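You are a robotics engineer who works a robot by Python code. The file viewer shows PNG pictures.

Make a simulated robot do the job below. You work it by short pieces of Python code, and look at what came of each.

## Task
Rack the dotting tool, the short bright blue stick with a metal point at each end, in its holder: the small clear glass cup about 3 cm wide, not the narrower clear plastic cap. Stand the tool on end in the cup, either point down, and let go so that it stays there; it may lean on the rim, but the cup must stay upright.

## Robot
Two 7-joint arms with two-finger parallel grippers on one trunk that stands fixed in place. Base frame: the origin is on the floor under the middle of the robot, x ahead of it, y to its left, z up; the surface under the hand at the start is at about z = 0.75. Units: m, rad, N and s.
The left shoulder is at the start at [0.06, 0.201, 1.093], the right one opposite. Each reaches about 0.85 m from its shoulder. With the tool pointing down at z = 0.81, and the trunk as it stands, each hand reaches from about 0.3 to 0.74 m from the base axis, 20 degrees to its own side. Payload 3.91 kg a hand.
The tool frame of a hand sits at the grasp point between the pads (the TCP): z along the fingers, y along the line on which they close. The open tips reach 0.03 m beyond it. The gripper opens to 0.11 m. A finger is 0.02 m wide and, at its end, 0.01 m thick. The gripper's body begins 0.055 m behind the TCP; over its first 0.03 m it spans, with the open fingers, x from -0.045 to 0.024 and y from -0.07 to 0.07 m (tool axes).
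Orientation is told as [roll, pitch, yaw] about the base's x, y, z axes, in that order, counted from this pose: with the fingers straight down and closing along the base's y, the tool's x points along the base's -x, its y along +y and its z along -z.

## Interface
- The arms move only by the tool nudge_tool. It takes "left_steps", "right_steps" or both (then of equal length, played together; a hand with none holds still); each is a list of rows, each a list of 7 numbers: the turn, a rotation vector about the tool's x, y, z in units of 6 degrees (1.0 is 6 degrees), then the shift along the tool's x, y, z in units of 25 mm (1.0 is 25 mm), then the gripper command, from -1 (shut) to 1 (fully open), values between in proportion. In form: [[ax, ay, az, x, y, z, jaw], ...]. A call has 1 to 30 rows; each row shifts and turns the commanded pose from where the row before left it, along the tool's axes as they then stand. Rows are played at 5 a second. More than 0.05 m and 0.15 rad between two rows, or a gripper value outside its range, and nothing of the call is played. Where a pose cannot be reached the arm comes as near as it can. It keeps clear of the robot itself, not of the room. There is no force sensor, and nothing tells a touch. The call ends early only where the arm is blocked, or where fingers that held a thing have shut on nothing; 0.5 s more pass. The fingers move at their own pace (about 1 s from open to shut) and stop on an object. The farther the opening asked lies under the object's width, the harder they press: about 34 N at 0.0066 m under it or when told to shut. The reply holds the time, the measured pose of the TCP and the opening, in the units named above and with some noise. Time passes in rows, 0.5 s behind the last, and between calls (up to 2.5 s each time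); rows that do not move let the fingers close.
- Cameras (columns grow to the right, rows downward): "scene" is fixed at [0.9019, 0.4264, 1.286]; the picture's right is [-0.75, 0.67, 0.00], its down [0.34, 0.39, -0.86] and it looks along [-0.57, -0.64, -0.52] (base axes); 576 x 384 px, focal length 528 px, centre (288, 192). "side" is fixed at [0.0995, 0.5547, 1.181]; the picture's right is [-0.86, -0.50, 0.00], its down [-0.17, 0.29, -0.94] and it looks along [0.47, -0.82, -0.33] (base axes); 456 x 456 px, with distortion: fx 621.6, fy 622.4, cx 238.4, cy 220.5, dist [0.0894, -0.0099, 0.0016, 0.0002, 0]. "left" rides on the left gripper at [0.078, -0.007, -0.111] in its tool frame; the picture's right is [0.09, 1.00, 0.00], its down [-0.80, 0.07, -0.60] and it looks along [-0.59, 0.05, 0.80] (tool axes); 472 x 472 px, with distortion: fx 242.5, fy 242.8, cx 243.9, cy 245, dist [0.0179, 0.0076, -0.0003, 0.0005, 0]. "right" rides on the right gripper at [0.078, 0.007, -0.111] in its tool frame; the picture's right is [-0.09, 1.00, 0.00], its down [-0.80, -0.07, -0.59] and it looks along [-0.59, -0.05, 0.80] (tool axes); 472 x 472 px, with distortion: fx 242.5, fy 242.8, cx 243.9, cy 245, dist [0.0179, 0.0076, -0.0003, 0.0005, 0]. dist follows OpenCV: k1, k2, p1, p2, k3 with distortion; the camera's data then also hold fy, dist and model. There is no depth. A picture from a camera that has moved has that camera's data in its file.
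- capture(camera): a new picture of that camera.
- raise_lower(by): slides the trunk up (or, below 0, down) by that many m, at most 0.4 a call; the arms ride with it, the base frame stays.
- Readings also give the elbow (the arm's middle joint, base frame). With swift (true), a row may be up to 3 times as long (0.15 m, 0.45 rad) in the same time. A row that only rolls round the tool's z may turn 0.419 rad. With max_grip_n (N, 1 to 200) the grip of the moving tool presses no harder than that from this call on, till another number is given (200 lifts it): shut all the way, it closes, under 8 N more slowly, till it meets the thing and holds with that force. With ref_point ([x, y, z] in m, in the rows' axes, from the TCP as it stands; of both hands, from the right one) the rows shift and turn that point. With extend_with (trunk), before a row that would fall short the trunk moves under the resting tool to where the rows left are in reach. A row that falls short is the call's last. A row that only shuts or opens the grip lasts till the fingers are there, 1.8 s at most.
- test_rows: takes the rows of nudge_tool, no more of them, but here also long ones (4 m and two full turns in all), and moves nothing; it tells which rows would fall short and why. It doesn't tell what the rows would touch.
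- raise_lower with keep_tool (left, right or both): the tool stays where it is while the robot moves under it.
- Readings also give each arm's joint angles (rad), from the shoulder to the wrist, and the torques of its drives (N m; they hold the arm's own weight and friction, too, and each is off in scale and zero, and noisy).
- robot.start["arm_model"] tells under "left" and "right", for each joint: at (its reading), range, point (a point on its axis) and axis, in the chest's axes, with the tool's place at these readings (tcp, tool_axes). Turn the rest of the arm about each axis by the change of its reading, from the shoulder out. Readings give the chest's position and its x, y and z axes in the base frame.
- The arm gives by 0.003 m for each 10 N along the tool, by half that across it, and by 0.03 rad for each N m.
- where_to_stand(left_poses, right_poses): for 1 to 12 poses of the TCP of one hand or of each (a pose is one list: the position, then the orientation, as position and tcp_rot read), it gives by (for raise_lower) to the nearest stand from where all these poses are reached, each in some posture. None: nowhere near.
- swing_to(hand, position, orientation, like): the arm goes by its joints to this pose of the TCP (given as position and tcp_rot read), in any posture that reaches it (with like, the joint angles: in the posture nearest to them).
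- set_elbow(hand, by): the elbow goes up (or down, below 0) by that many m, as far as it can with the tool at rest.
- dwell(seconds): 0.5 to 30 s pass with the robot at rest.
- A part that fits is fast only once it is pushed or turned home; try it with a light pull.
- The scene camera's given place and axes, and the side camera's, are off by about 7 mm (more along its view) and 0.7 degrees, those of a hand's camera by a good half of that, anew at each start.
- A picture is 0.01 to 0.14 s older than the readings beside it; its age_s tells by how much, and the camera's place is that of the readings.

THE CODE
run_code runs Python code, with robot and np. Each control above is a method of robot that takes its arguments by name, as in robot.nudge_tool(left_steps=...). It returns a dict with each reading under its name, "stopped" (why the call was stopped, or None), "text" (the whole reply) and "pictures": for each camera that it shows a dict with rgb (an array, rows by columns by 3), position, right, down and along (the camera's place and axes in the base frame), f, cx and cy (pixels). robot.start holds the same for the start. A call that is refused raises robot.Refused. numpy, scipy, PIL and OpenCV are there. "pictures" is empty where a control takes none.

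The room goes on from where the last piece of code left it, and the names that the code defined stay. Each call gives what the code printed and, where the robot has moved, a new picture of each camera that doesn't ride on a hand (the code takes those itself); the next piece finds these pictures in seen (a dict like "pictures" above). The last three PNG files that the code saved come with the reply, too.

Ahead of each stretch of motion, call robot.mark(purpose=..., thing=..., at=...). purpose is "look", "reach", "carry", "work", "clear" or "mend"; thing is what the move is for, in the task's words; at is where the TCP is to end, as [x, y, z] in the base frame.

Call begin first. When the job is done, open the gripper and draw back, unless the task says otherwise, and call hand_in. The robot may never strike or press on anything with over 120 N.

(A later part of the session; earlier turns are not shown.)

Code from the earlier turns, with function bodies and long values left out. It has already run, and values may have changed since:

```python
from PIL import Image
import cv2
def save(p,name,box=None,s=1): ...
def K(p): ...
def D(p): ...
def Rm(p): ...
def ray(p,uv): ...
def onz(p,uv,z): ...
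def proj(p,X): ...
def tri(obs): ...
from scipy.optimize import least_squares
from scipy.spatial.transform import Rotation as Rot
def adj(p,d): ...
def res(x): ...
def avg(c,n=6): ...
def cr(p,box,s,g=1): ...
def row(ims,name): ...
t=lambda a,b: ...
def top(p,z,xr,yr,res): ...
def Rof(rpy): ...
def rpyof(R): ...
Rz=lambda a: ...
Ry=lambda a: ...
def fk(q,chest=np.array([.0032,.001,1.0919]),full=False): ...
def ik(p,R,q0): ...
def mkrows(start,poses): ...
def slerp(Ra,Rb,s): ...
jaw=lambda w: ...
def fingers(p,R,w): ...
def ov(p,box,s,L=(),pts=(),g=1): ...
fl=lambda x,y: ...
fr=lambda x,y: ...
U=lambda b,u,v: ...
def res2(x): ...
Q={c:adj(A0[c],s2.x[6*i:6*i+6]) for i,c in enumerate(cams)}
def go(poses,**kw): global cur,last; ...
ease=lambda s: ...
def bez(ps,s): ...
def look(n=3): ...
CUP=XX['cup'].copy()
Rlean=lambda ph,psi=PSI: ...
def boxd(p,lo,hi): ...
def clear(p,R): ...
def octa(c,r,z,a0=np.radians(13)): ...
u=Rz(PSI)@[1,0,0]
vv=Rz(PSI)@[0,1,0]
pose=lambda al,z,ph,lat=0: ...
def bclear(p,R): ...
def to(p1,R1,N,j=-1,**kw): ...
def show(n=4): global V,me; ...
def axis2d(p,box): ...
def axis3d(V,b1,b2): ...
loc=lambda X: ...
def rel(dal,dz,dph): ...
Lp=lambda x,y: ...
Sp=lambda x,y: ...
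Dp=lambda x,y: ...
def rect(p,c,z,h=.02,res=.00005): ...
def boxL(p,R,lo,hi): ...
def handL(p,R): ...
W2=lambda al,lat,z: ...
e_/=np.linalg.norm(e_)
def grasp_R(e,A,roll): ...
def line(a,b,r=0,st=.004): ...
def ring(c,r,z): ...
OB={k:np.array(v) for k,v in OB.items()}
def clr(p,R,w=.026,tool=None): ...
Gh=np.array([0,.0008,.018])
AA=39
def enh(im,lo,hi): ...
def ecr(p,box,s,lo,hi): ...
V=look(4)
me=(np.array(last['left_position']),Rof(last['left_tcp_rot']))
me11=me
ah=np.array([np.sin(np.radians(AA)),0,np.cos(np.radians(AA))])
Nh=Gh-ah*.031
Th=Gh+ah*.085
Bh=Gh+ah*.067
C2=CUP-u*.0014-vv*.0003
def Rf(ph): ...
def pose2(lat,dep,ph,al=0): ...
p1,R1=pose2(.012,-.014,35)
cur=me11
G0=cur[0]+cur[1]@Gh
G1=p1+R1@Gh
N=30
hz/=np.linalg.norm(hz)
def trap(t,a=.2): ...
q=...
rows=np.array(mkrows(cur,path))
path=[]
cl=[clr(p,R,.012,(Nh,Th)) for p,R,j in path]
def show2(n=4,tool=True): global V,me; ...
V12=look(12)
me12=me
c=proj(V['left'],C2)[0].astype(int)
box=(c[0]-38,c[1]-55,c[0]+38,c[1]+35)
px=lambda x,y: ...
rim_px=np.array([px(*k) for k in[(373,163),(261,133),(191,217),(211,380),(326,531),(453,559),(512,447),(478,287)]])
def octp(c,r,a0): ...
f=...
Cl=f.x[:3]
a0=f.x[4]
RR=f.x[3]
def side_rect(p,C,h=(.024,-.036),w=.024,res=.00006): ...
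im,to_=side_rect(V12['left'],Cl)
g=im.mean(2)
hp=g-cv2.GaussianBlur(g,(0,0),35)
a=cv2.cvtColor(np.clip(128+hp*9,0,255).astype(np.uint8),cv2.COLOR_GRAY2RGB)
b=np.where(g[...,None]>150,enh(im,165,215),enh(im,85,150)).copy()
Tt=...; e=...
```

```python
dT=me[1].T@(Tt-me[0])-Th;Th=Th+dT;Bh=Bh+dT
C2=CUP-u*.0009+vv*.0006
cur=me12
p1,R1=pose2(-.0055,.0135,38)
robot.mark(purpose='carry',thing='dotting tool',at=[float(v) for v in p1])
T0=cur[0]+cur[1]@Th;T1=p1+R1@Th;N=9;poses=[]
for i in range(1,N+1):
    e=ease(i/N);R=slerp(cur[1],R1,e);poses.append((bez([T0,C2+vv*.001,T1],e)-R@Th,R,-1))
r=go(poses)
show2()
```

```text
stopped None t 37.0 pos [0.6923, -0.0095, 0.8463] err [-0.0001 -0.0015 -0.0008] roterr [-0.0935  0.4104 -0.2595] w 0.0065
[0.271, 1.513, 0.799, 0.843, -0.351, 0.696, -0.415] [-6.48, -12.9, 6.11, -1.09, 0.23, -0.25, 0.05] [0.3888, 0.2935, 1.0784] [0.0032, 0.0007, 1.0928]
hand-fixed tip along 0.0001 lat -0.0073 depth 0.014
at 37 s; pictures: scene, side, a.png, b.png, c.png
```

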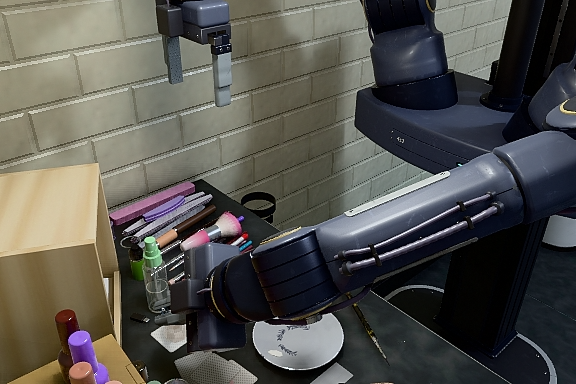

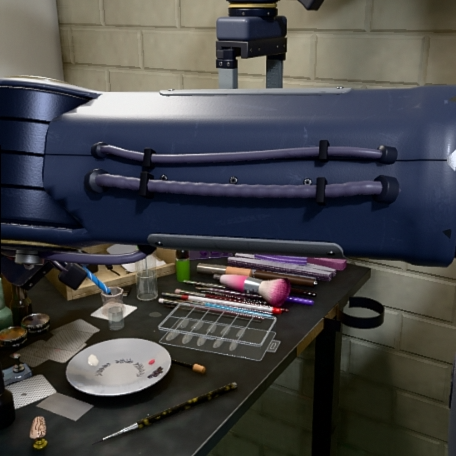

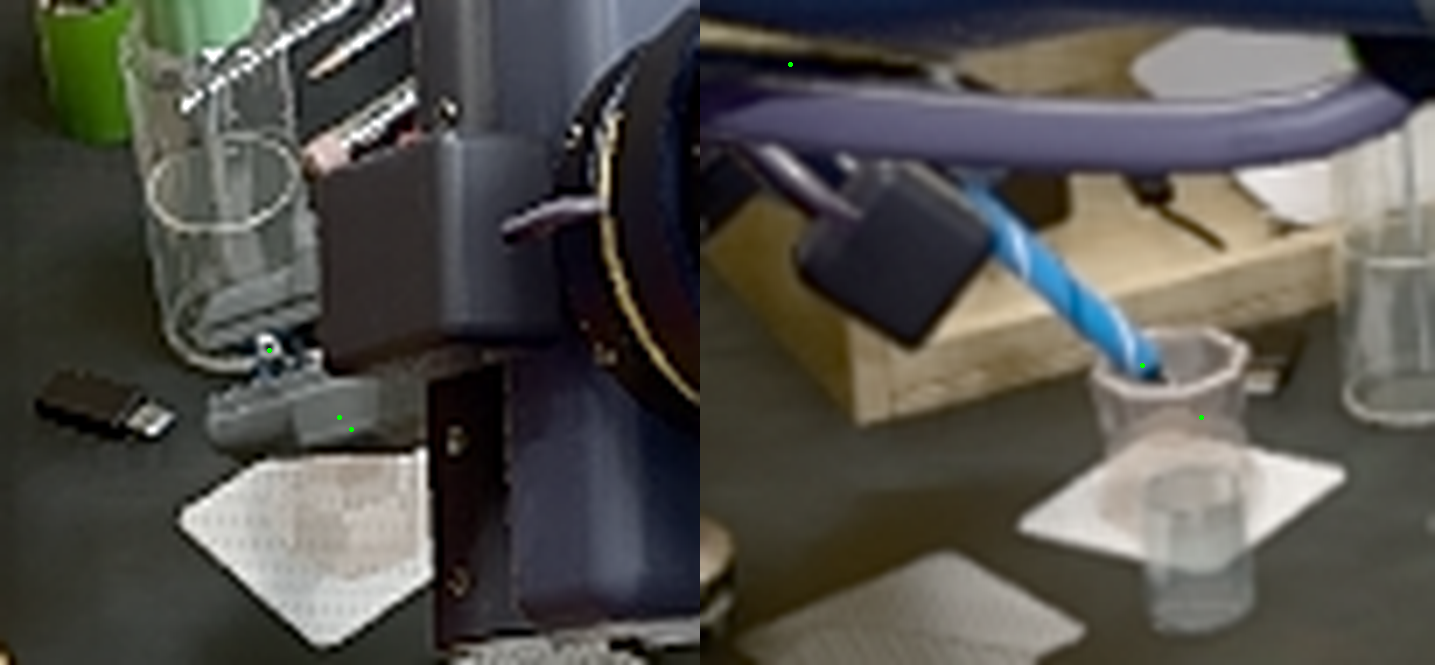

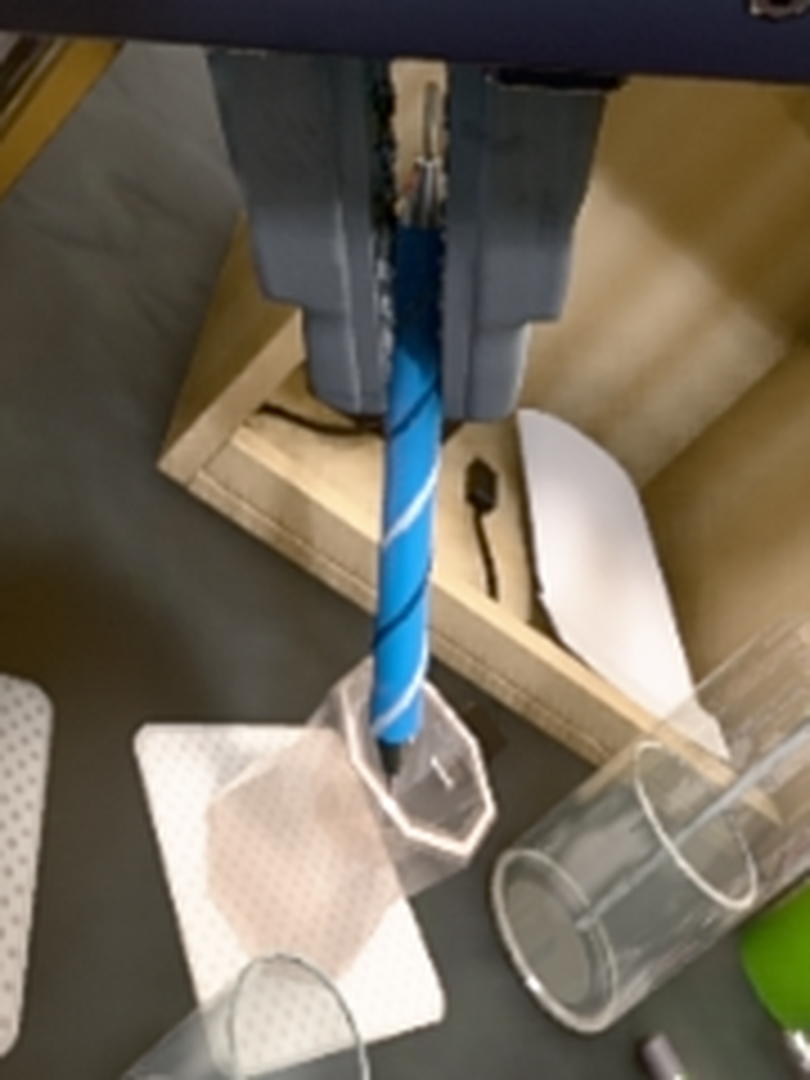

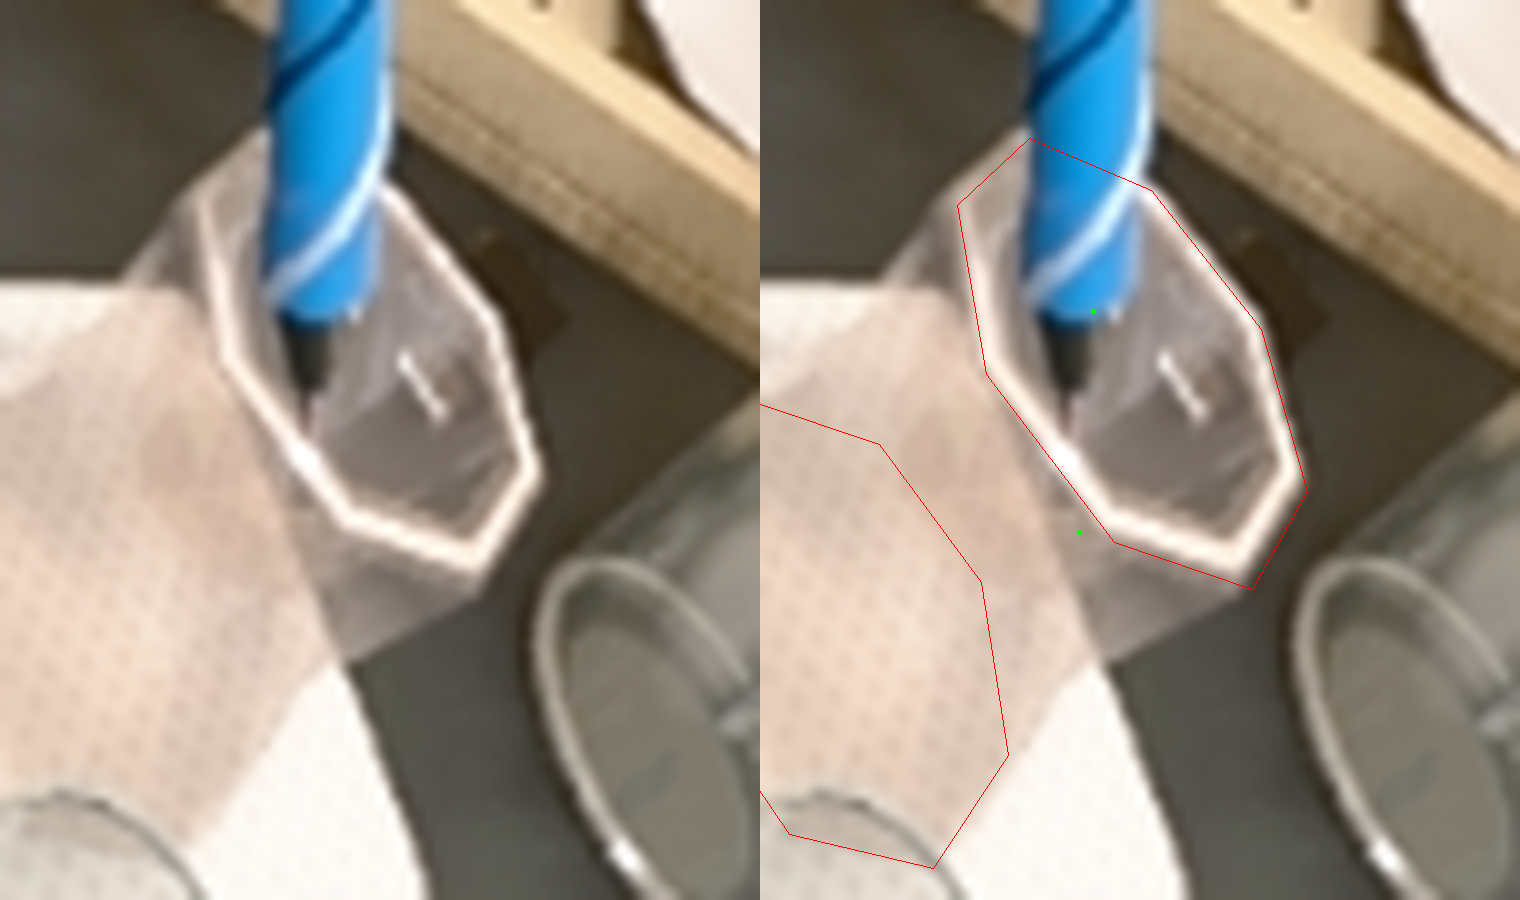

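```python
from scipy.ndimage import map_coordinates,gaussian_filter
from scipy.optimize import minimize
V13=V;me13=me
def onplane(p,uv,C):
    o,d=ray(p,uv);return o+d*((C-o)@u)/(d@u)
def fitcup(p,C):
    g=p['rgb'].mean(2);best=np.zeros(3)
    for sg in(2.,1.2,.7):
        h=gaussian_filter(g,sg)-gaussian_filter(g,sg*2.2)
        def cost(x):
            o=octp(C+vv*x[0]*1e-3+[0,0,x[1]*1e-3],RR,a0+x[2]*.05)
            S=np.concatenate([o[k]+(o[(k+1)%8]-o[k])*np.linspace(0,1,10)[:,None] for k in(0,3,4,5,6,7)])
            uv=proj(p,S)-.5;return -map_coordinates(h,[uv[:,1],uv[:,0]],order=1).mean()
        best=minimize(cost,best,method='Nelder-Mead',options=dict(initial_simplex=best+np.r_[np.zeros((1,3)),np.eye(3)*.7])).x
    return C+vv*best[0]*1e-3+[0,0,best[1]*1e-3],best
def fittool(p,C):
    a=p['rgb'].astype(float);bl=(a[...,2]-a[...,0])
    m=bl>45;m[:,:205]=0;m[:,295:]=0;m[:95]=0;m[195:]=0
    top=np.where(m.sum(1)>=3)[0].min();rows_=[]
    for y in range(top+5,193):
        xs=np.where(m[y])[0]
        if len(xs)<6:continue
        l,r_=xs.min(),xs.max();th=45
        xl=l-(bl[y,l]-th)/(bl[y,l]-bl[y,l-1]);xr=r_+(bl[y,r_]-th)/(bl[y,r_]-bl[y,r_+1])
        rows_.append((y+.5,(xl+xr)/2+.5,xr-xl))
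    A=np.array(rows_);kw=np.polyfit(A[:,0],A[:,2],1);A=A[A[:,2]>np.polyval(kw,A[:,0])-.15]
    k=np.polyfit(A[:,0],A[:,1],1)
    ys=np.arange(top-4,top+4,.05);pr=np.mean([map_coordinates(bl,[ys-.5,np.polyval(k,ys)-.5+o],order=1) for o in(-1.5,0,1.5)],0)
    ye=ys[np.argmax(pr>70)]
    Bq=onplane(p,(np.polyval(k,ye),ye),C);Aq=onplane(p,(np.polyval(k,190),190),C);d=(Aq-Bq)/np.linalg.norm(Aq-Bq)
    return Bq,d,k,ye,np.polyval(np.polyfit(A[:,0],A[:,2],1),[130,190])
Bq,d,k12,ye,wd=fittool(V12['left'],Tt);LB=np.linalg.norm(Bq-onplane(V12['left'],px(356,128),Tt));print(LB,k12,ye,wd,np.degrees(np.arccos(d[2])),(Bq-d*LB)-Tt)
LOG=[]
def meas():
    Cc,b=fitcup(V['left'],C2);Bq,d,k,ye,wd=fittool(V['left'],Cc);T=Bq-d*LB-Cc
    ph=np.arccos(d[2]);rim=np.array([.0135-T@vv,-T[2]]);gap=rim[0]*np.cos(ph)-rim[1]*np.sin(ph)-.0045
    o=dict(cup=np.round(b,2),lean=round(np.degrees(ph),2),tiplat=round(T@vv*1e3,2),depth=round(-T[2]*1e3,2),gap=round(gap*1e3,2),dist=round(np.linalg.norm(rim)*1e3,2),inhand_px=np.round(np.polyval(k,[125,200,240])-np.polyval(k12,[125,200,240]),2),ye=round(ye,2),wd=np.round(wd,2))
    LOG.append(o);print({a:(float(b) if np.ndim(b)==0 else b) for a,b in o.items()})
meas()
```

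```text
0.015499232201968804 [ -0.0608 259.7501] 125.14999999999976 [ 9.8016 12.6999] 34.91567782079755 [ 0.0005  0.0007 -0.0002]
{'cup': array([ 0.74,  0.35, -0.12]), 'lean': 38.24, 'tiplat': -6.02, 'depth': 13.61, 'gap': 2.41, 'dist': 23.79, 'inhand_px': array([ 0.14, -0.04, -0.13]), 'ye': 124.85, 'wd': array([11.16, 10.8 ])}
at 37 s; pictures: none, as the robot has not moved
```

```python
def turn(base,piv,dph,adv=0,sh=np.zeros(3)):
    Rr=Rot.from_rotvec(-u*np.radians(dph)).as_matrix();R=Rr@base[1]
    return piv+Rr@(base[0]-piv)+R@ah*adv+sh,R
piv=cur[0]+cur[1]@Th
poses=[turn(cur,piv,a)+(-1,) for a in(.8,1.7,2.2)]
poses+=[poses[-1][:2]+(jaw(.014),)]
robot.mark(purpose='carry',thing='dotting tool',at=[float(v) for v in poses[-1][0]])
r=go(poses)
show2();meas()
```

```text
stopped None t 38.3 pos [0.6927, -0.0071, 0.844] err [-0.0013 -0.0016 -0.0007] roterr [ 0.1212  0.0681 -0.1799] w 0.0144
[0.279, 1.534, 0.82, 0.812, -0.333, 0.73, -0.433] [-6.78, -12.84, 5.82, -1.22, 0.29, -0.2, -0.03] [0.3858, 0.2941, 1.0721] [0.0032, 0.0008, 1.0928]
hand-fixed tip along -0.0006 lat -0.0075 depth 0.0143
{'cup': array([-0.72, -0.8 , -0.06]), 'lean': 42.0, 'tiplat': -8.44, 'depth': 17.48, 'gap': 0.11, 'dist': 28.05, 'inhand_px': array([1.07, 3.97, 5.51]), 'ye': 118.5, 'wd': array([11.55, 11.26])}
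at 38 s; pictures: scene, side, a.png, b.png, c.png
```

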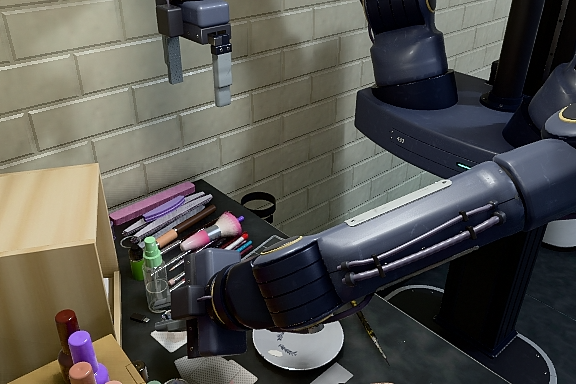

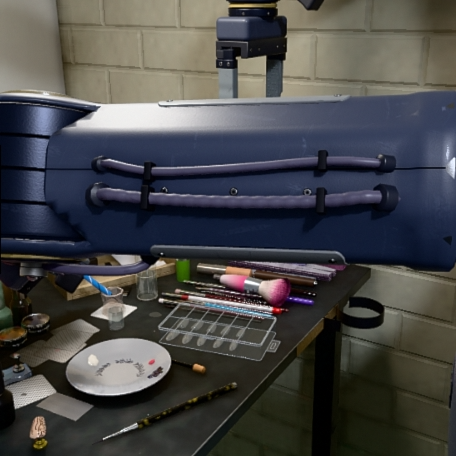

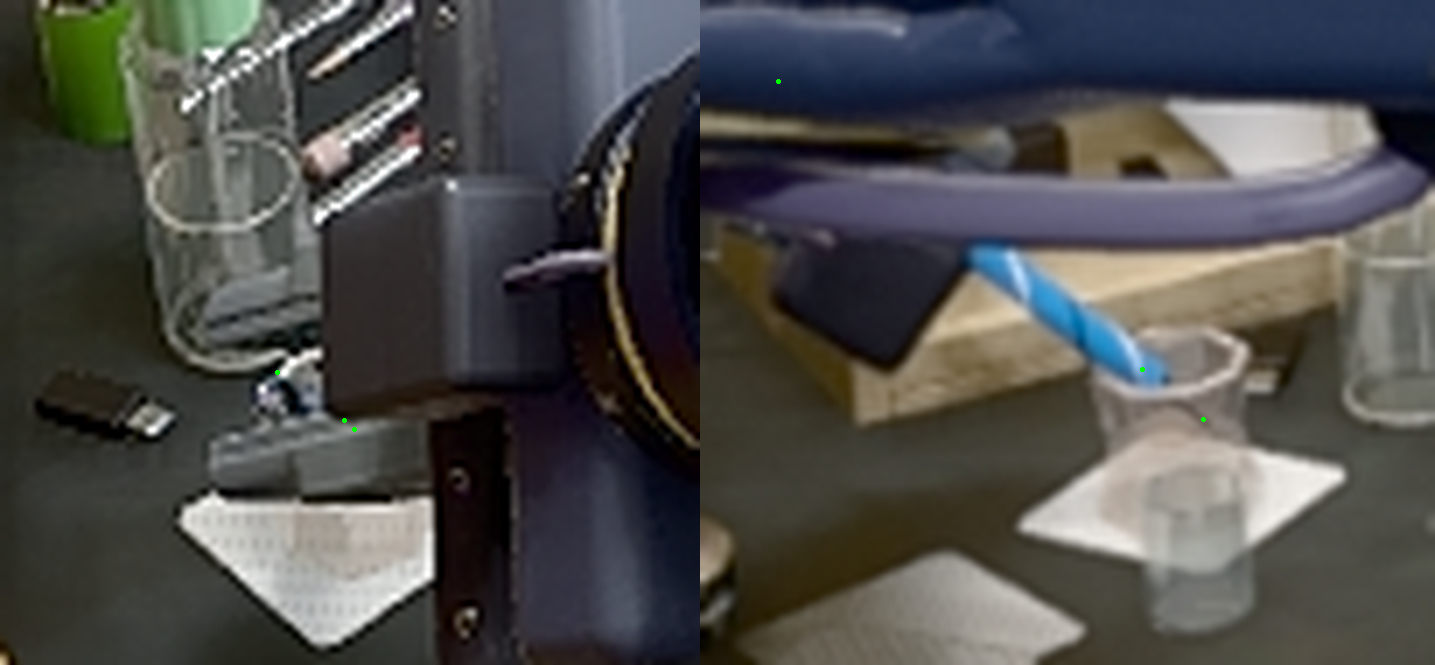

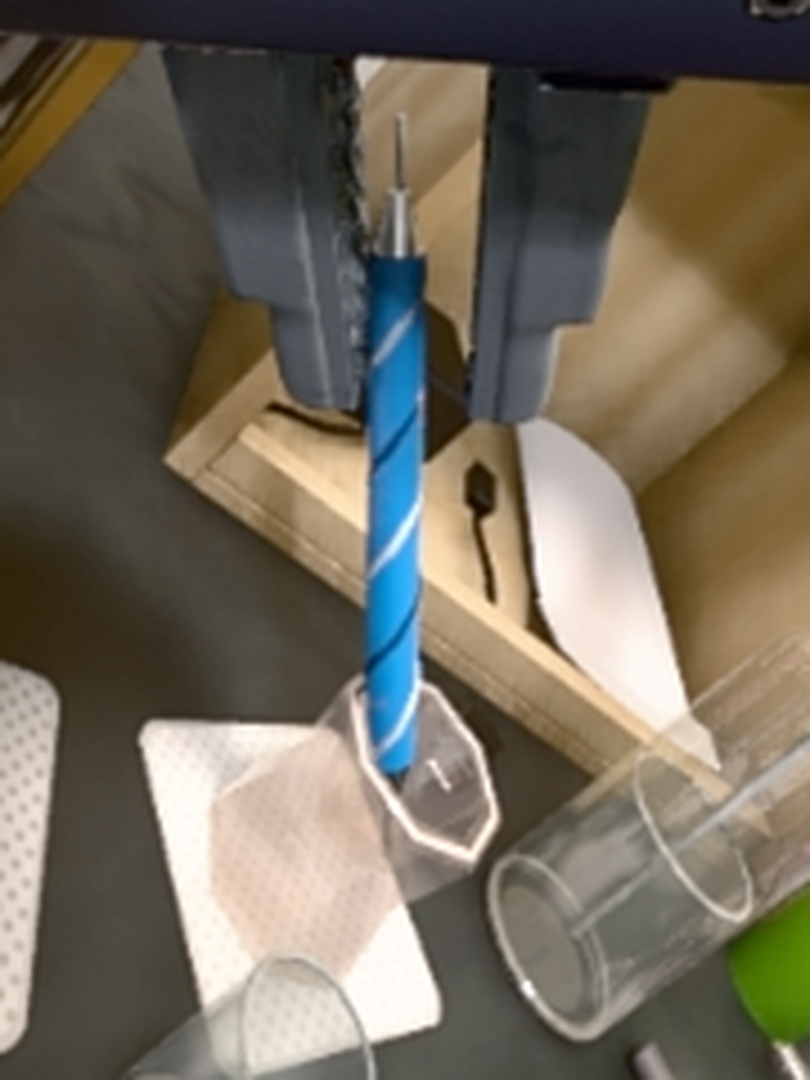

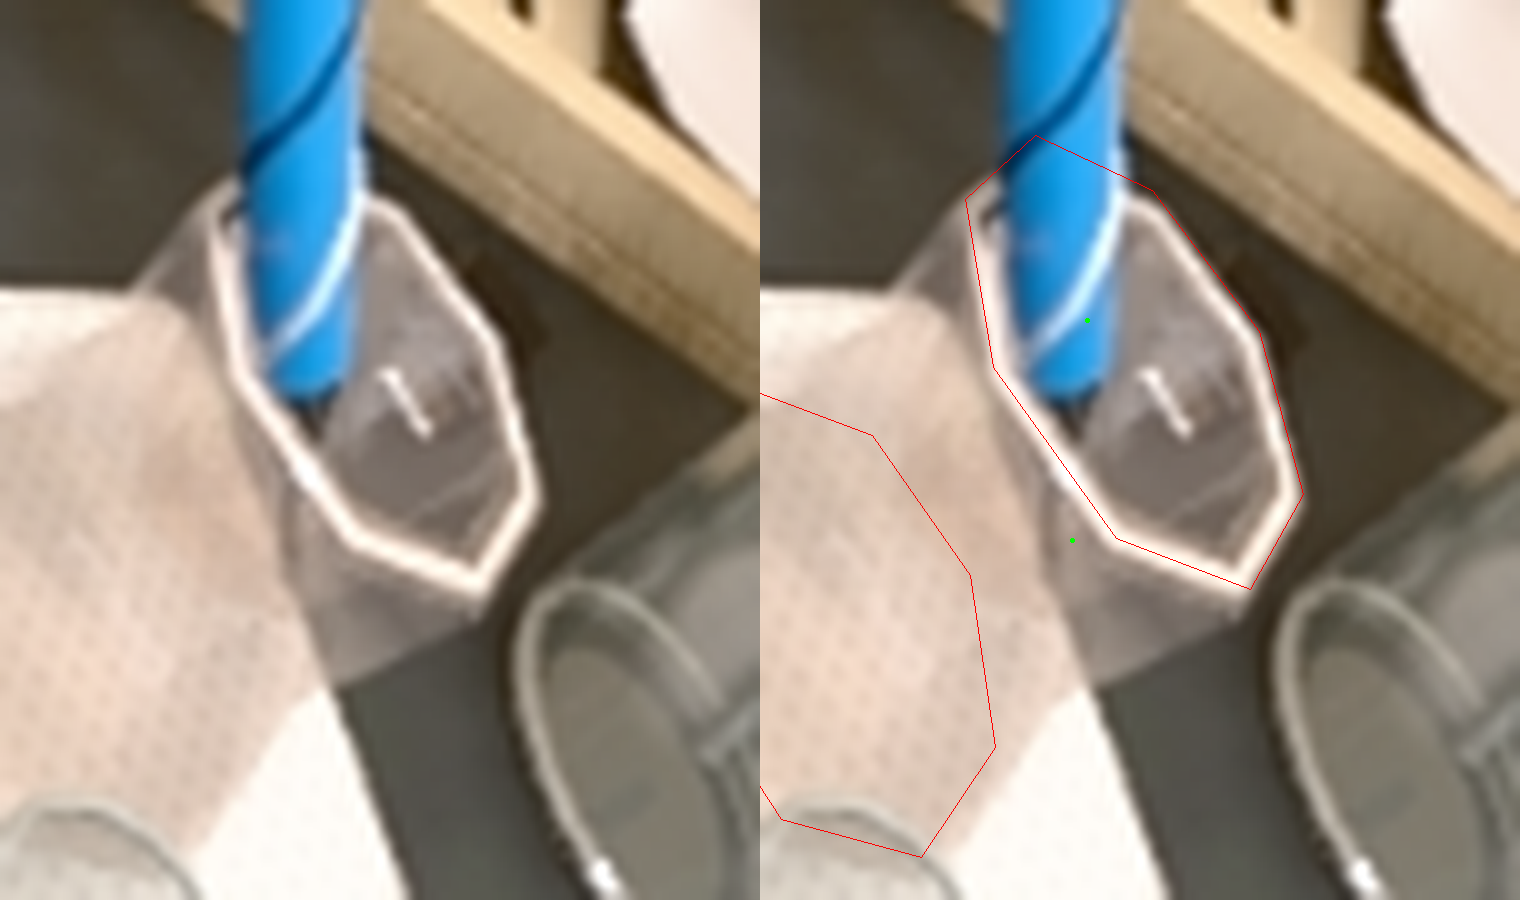

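```python
V14=V;me14=me
robot.mark(purpose='clear',thing='dotting tool',at=[float(v) for v in cur[0]])
r=go([cur+(jaw(.0175),),cur+(jaw(.021),)])
show2();meas()
```

```text
stopped None t 39.2 pos [0.6952, -0.0078, 0.844] err [ 0.0012 -0.0023 -0.0007] roterr [ 0.0843  0.1877 -0.1501] w 0.0212
[0.276, 1.536, 0.82, 0.805, -0.333, 0.735, -0.433] [-6.9, -12.56, 6.11, -1.49, 0.31, -0.13, 0.03] [0.3833, 0.2914, 1.0713] [0.0032, 0.0007, 1.0928]
hand-fixed tip along 0.0018 lat -0.0068 depth 0.0142
{'cup': array([ 1.06, -0.74,  0.09]), 'lean': 42.22, 'tiplat': -8.64, 'depth': 17.19, 'gap': 0.34, 'dist': 28.03, 'inhand_px': array([0.7 , 3.84, 5.52]), 'ye': 117.7, 'wd': array([11.38, 11.43])}
at 39 s; pictures: scene, side, a.png, b.png, c.png
```

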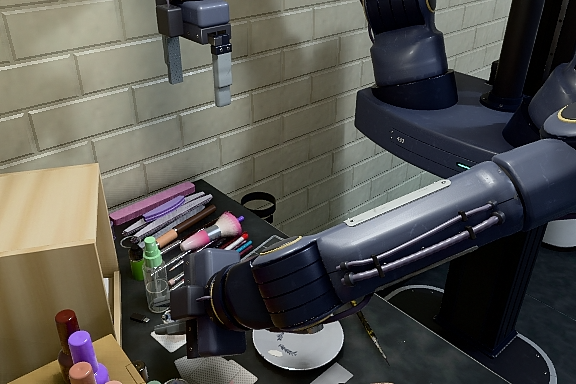

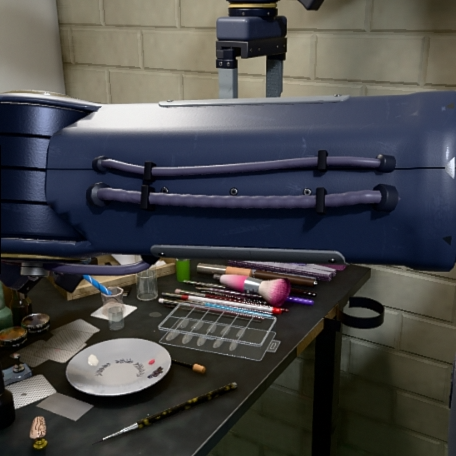

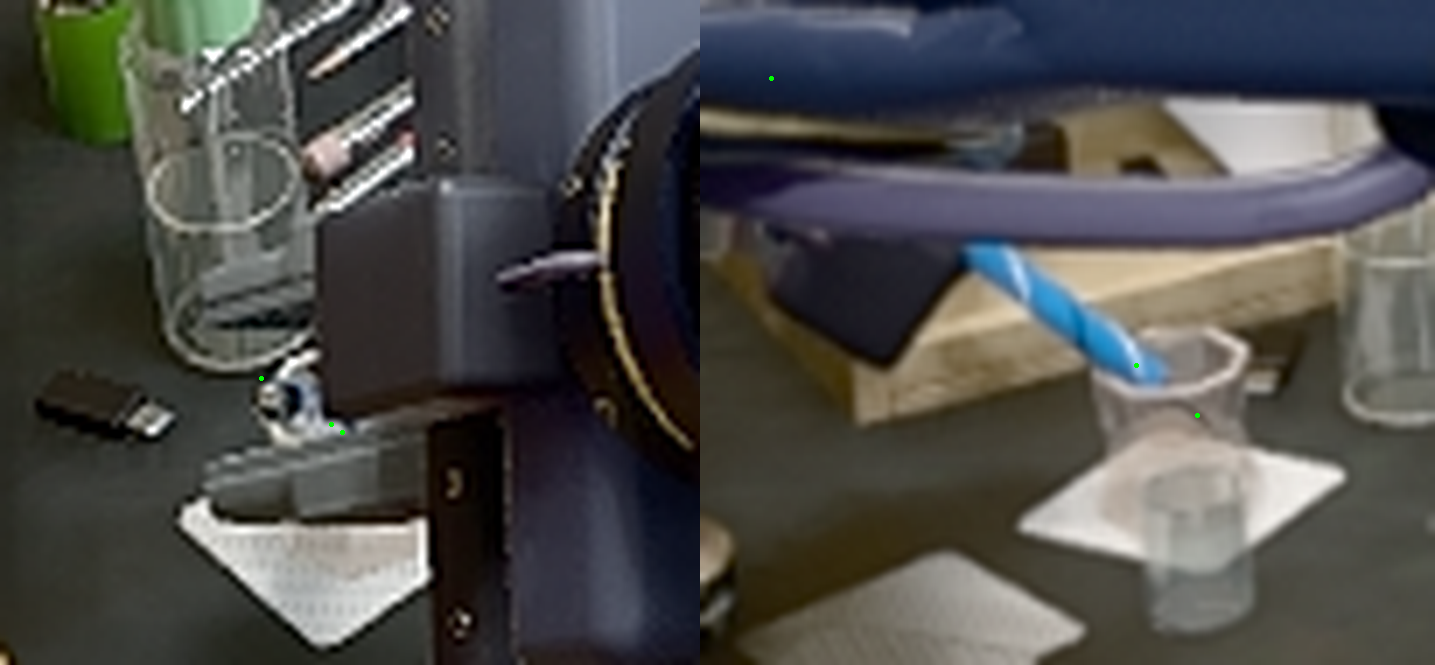

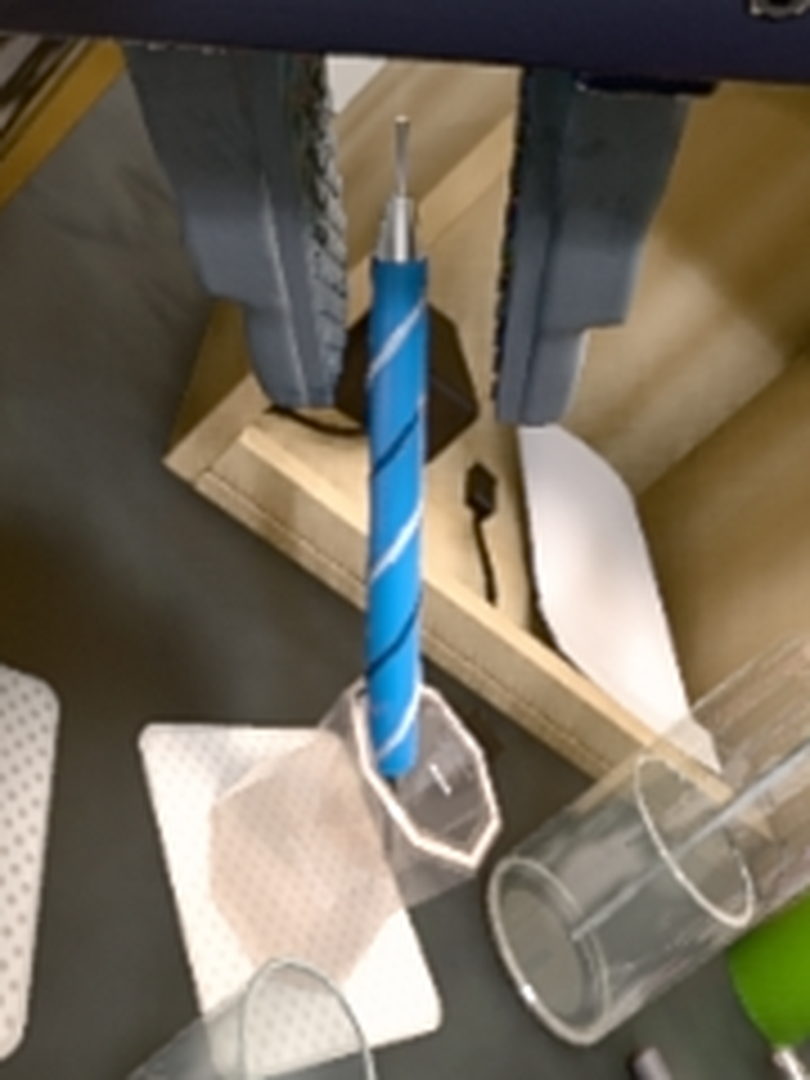

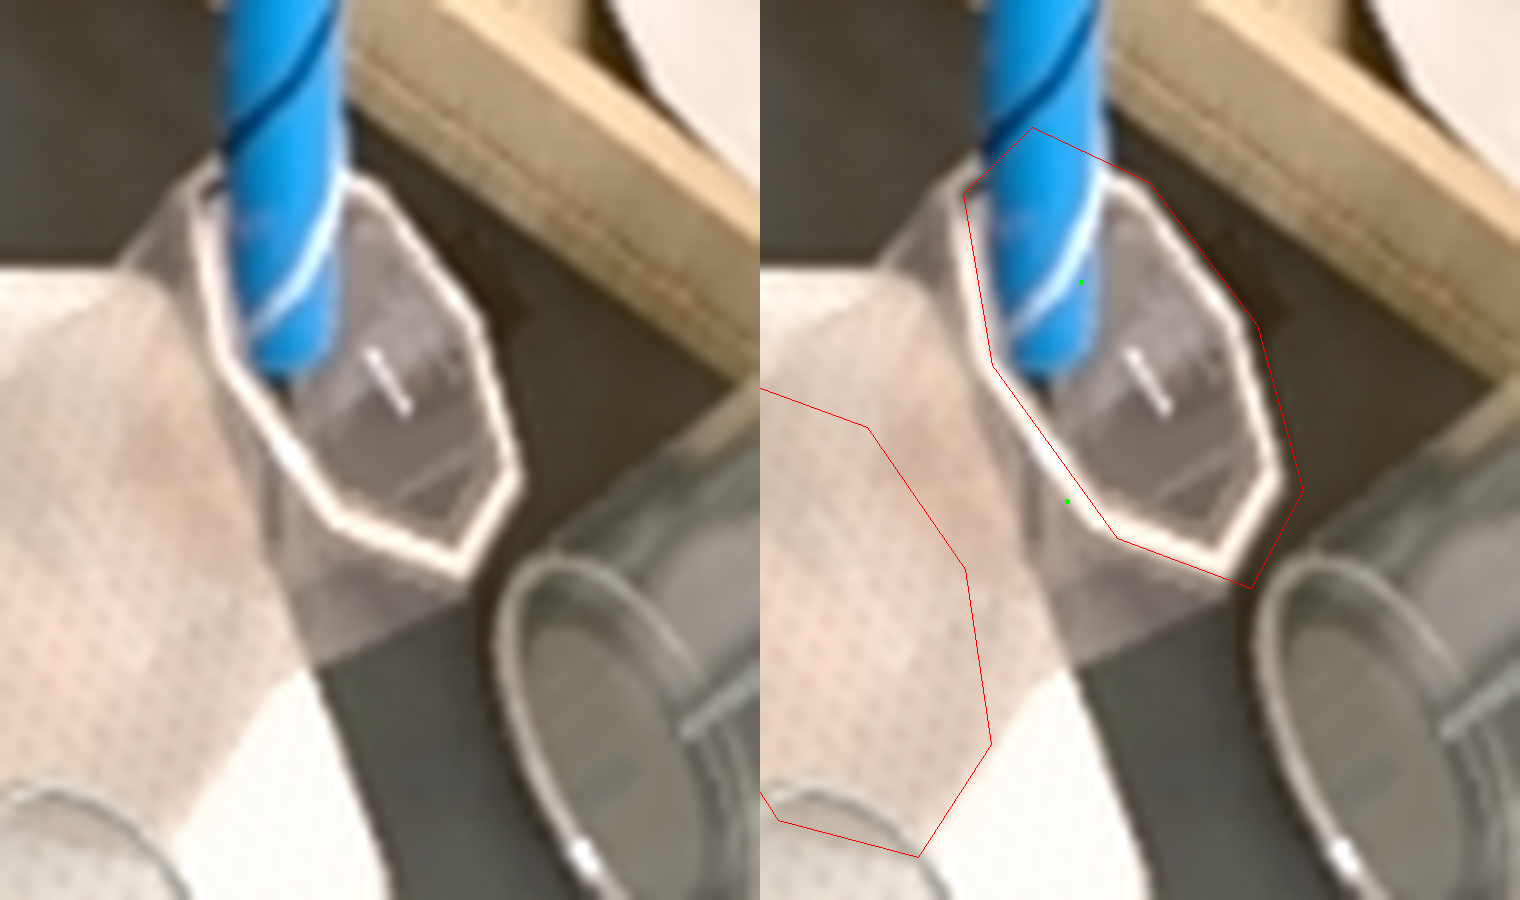

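```python
V15=V
last=robot.dwell(seconds=6)
V=look(4);meas()
row([cr(k['left'],(200,85,300,280),5,.8).rotate(180) for k in(V15,V)],'a.png')
me=(np.array(last['left_position']),Rof(last['left_tcp_rot']))
Cc,b=fitcup(V['left'],C2);Bq,d,_,_,_=fittool(V['left'],Cc)
OB['tool']=np.array(line(Bq,Bq+d*.083,.0045)+line(Bq+d*.083,Bq+d*.101,.003))
cur=me
back=cur[0]-cur[1][:,2]*.07-u*.04+[0,0,.055]
N=12;out=[]
for i in range(1,N+1):
    w=min(.06,.021+.008*i);out.append((bez([cur[0],cur[0]-cur[1][:,2]*.05-u*.025,back],ease(i/N)),cur[1],jaw(w)))
    print(clr(out[-1][0],cur[1],w))
print(cur[1].T@(Bq+d*.101-cur[0]),cur[1].T@(Bq+d*.06-cur[0]),[np.round(cur[1].T@(p-cur[0]),4) for p,R,j in out[:6]])
```

```text
{'cup': array([ 1.13, -0.76,  0.21]), 'lean': 42.23, 'tiplat': -8.61, 'depth': 17.14, 'gap': 0.35, 'dist': 27.97, 'inhand_px': array([0.71, 3.89, 5.58]), 'ye': 117.75, 'wd': array([11.33, 11.38])}
{'bottle': 69, 'box': 48, 'cup': 46, 'cap': 63, 'polish': 32, 'rhand': 211, 'tool': -4}
{'bottle': 72, 'box': 54, 'cup': 51, 'cap': 63, 'polish': 34, 'rhand': 211, 'tool': -4}
{'bottle': 78, 'box': 63, 'cup': 59, 'cap': 66, 'polish': 35, 'rhand': 211, 'tool': -4}
{'bottle': 85, 'box': 73, 'cup': 70, 'cap': 71, 'polish': 40, 'rhand': 211, 'tool': 6}
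{'bottle': 95, 'box': 84, 'cup': 84, 'cap': 80, 'polish': 46, 'rhand': 211, 'tool': 17}
{'bottle': 108, 'box': 95, 'cup': 98, 'cap': 91, 'polish': 55, 'rhand': 211, 'tool': 31}
{'bottle': 120, 'box': 105, 'cup': 114, 'cap': 104, 'polish': 66, 'rhand': 209, 'tool': 46}
{'bottle': 132, 'box': 113, 'cup': 128, 'cap': 117, 'polish': 77, 'rhand': 206, 'tool': 59}
{'bottle': 142, 'box': 120, 'cup': 141, 'cap': 129, 'polish': 87, 'rhand': 203, 'tool': 72}
{'bottle': 151, 'box': 125, 'cup': 152, 'cap': 139, 'polish': 94, 'rhand': 201, 'tool': 82}
{'bottle': 157, 'box': 129, 'cup': 159, 'cap': 146, 'polish': 100, 'rhand': 199, 'tool': 88}
{'bottle': 159, 'box': 130, 'cup': 161, 'cap': 148, 'polish': 102, 'rhand': 199, 'tool': 91}
[-0.0157  0.0052 -0.0043] [0.01   0.0037 0.0277] [array([ 0.0008, -0.    , -0.0026]), array([ 0.0027, -0.0002, -0.0097]), array([ 0.0053, -0.0009, -0.0204]), array([ 0.0078, -0.0024, -0.0338]), array([ 0.0098, -0.005 , -0.0489]), array([ 0.011 , -0.0089, -0.0648])]
at 45 s; pictures: scene, side, a.png
```

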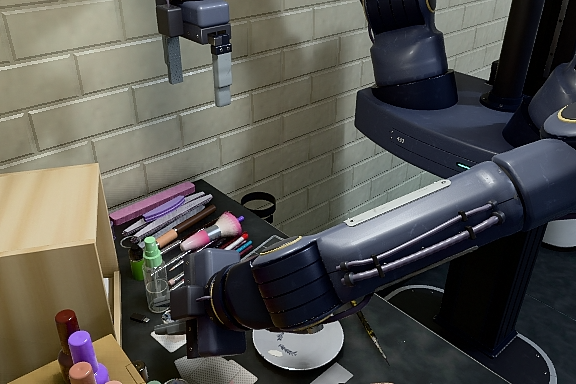

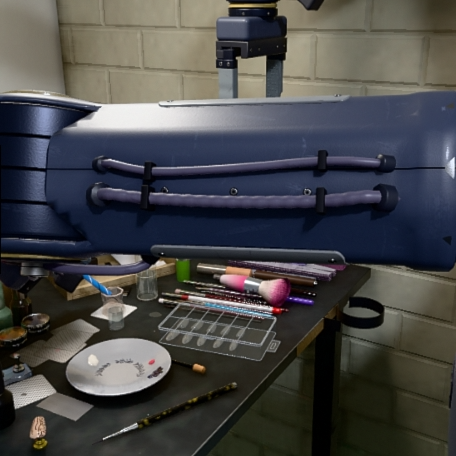

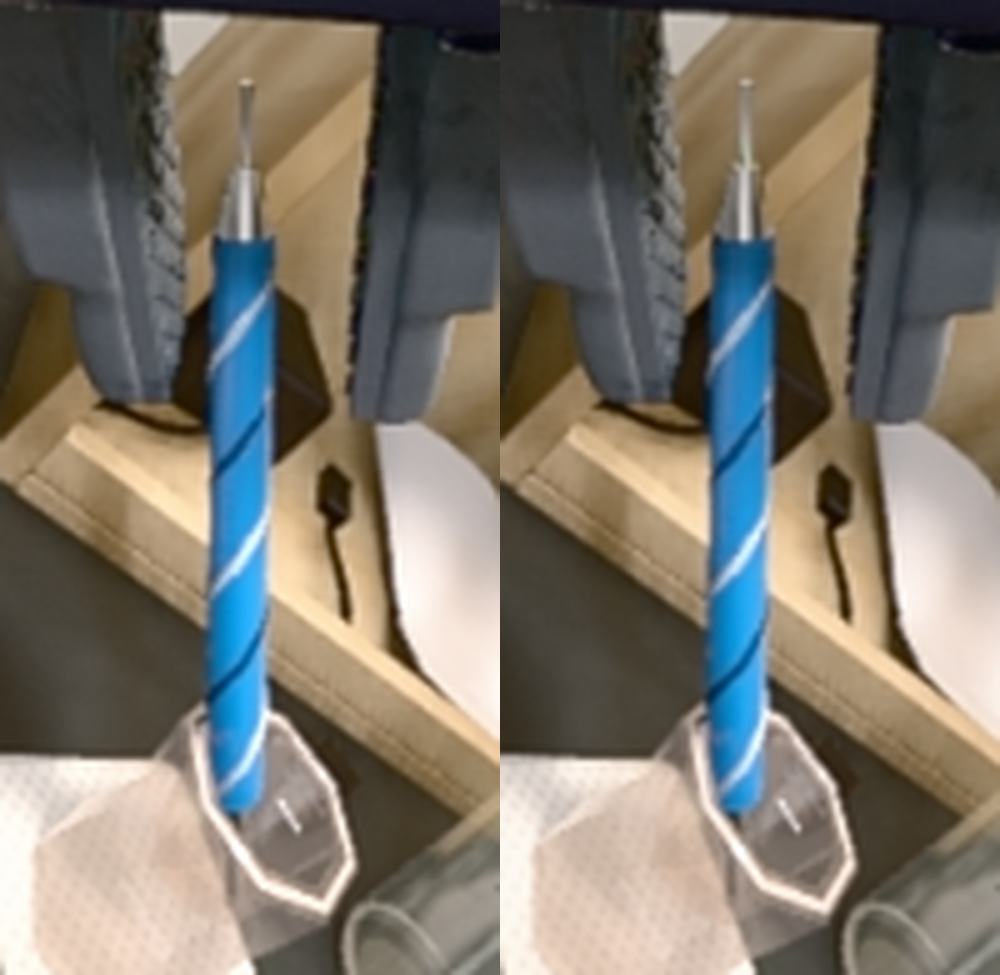

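```python
back=cur[0]-cur[1][:,2]*.07-u*.05+[0,0,.085]
robot.mark(purpose='clear',thing='dotting tool',at=[float(v) for v in back])
out=[cur+(jaw(.05),)]+[(bez([cur[0],cur[0]-cur[1][:,2]*.055-u*.025,back],ease(i/N)),cur[1],jaw(min(.11,.05+.008*max(0,i-3)))) for i in range(1,N+1)]
r=go(out)
V=look(4)
X,d=axis3d(V,(150,305,185,340),(62,250,116,296));print(loc(X),np.degrees(np.arccos(d[2])))
row([cr(Q['side'],(0,200,300,456),2.6,.8),cr(V['side'],(0,200,300,456),2.6,.8)],'a.png')
row([cr(Q['scene'],(40,180,400,384),2.2,.8),cr(V['scene'],(40,180,400,384),2.2,.8)],'b.png')
row([cr(V['left'],(140,60,350,280),3.5,.8).rotate(180),cr(V['side'],(35,230,145,340),7,.8)],'c.png')
```

```text
stopped None t 49.5 pos [0.637, 0.0737, 0.9707] err [-0.0001 -0.0003  0.    ] roterr [-0.2387 -0.3188  0.0618] w 0.1099
[0.508, 1.138, 0.885, 1.264, -0.305, 0.73, -0.304] [-5.89, -11.97, 6.81, -1.79, 0.29, -0.3, 0.08] [0.331, 0.3919, 1.1751] [0.0024, -0.0001, 1.0941]
[-0.0027  0.0056  0.7823] 41.80070638523107
at 50 s; pictures: scene, side, a.png, b.png, c.png
```

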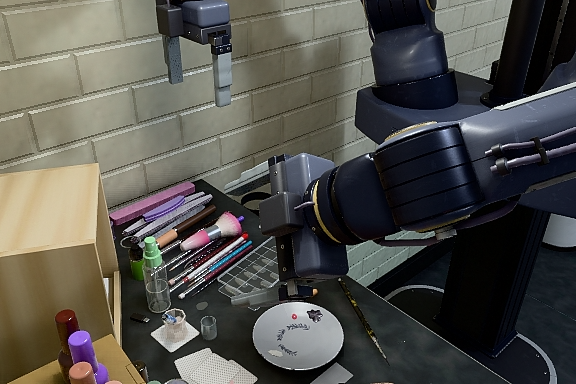

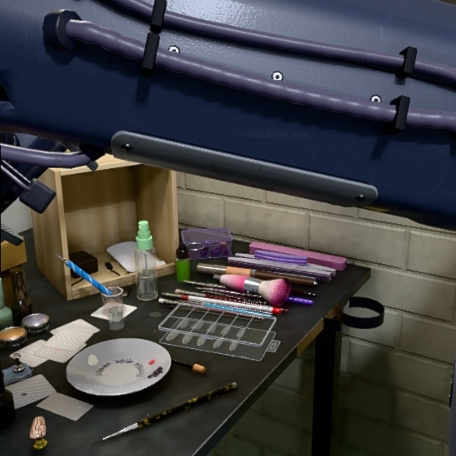

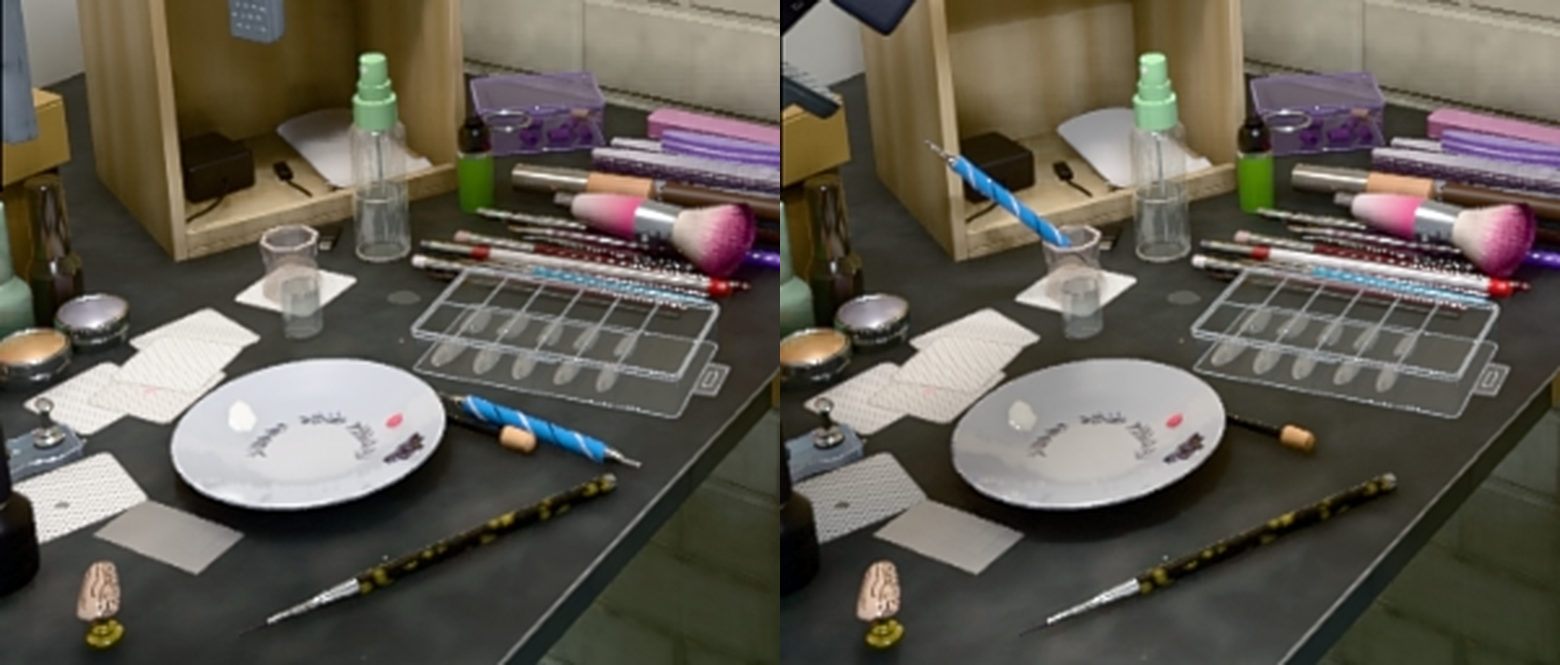

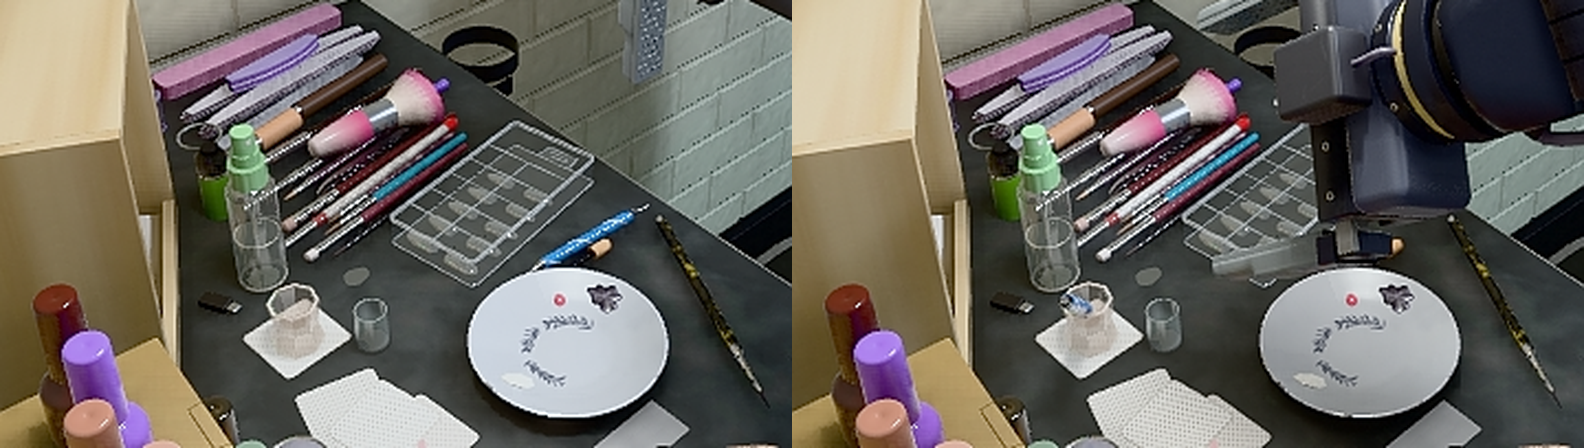

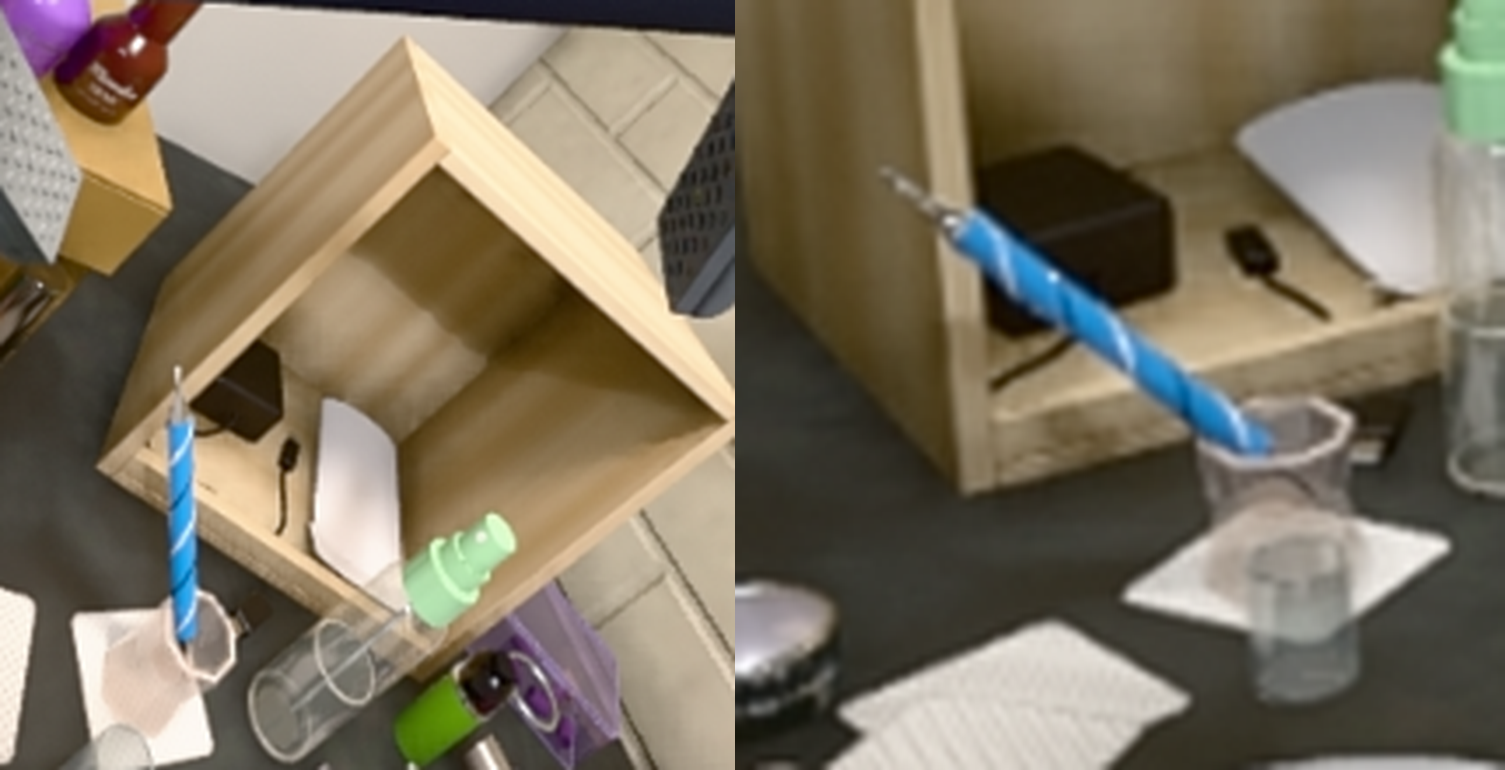

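Request:
hand_in()

```text
Handed in.
```

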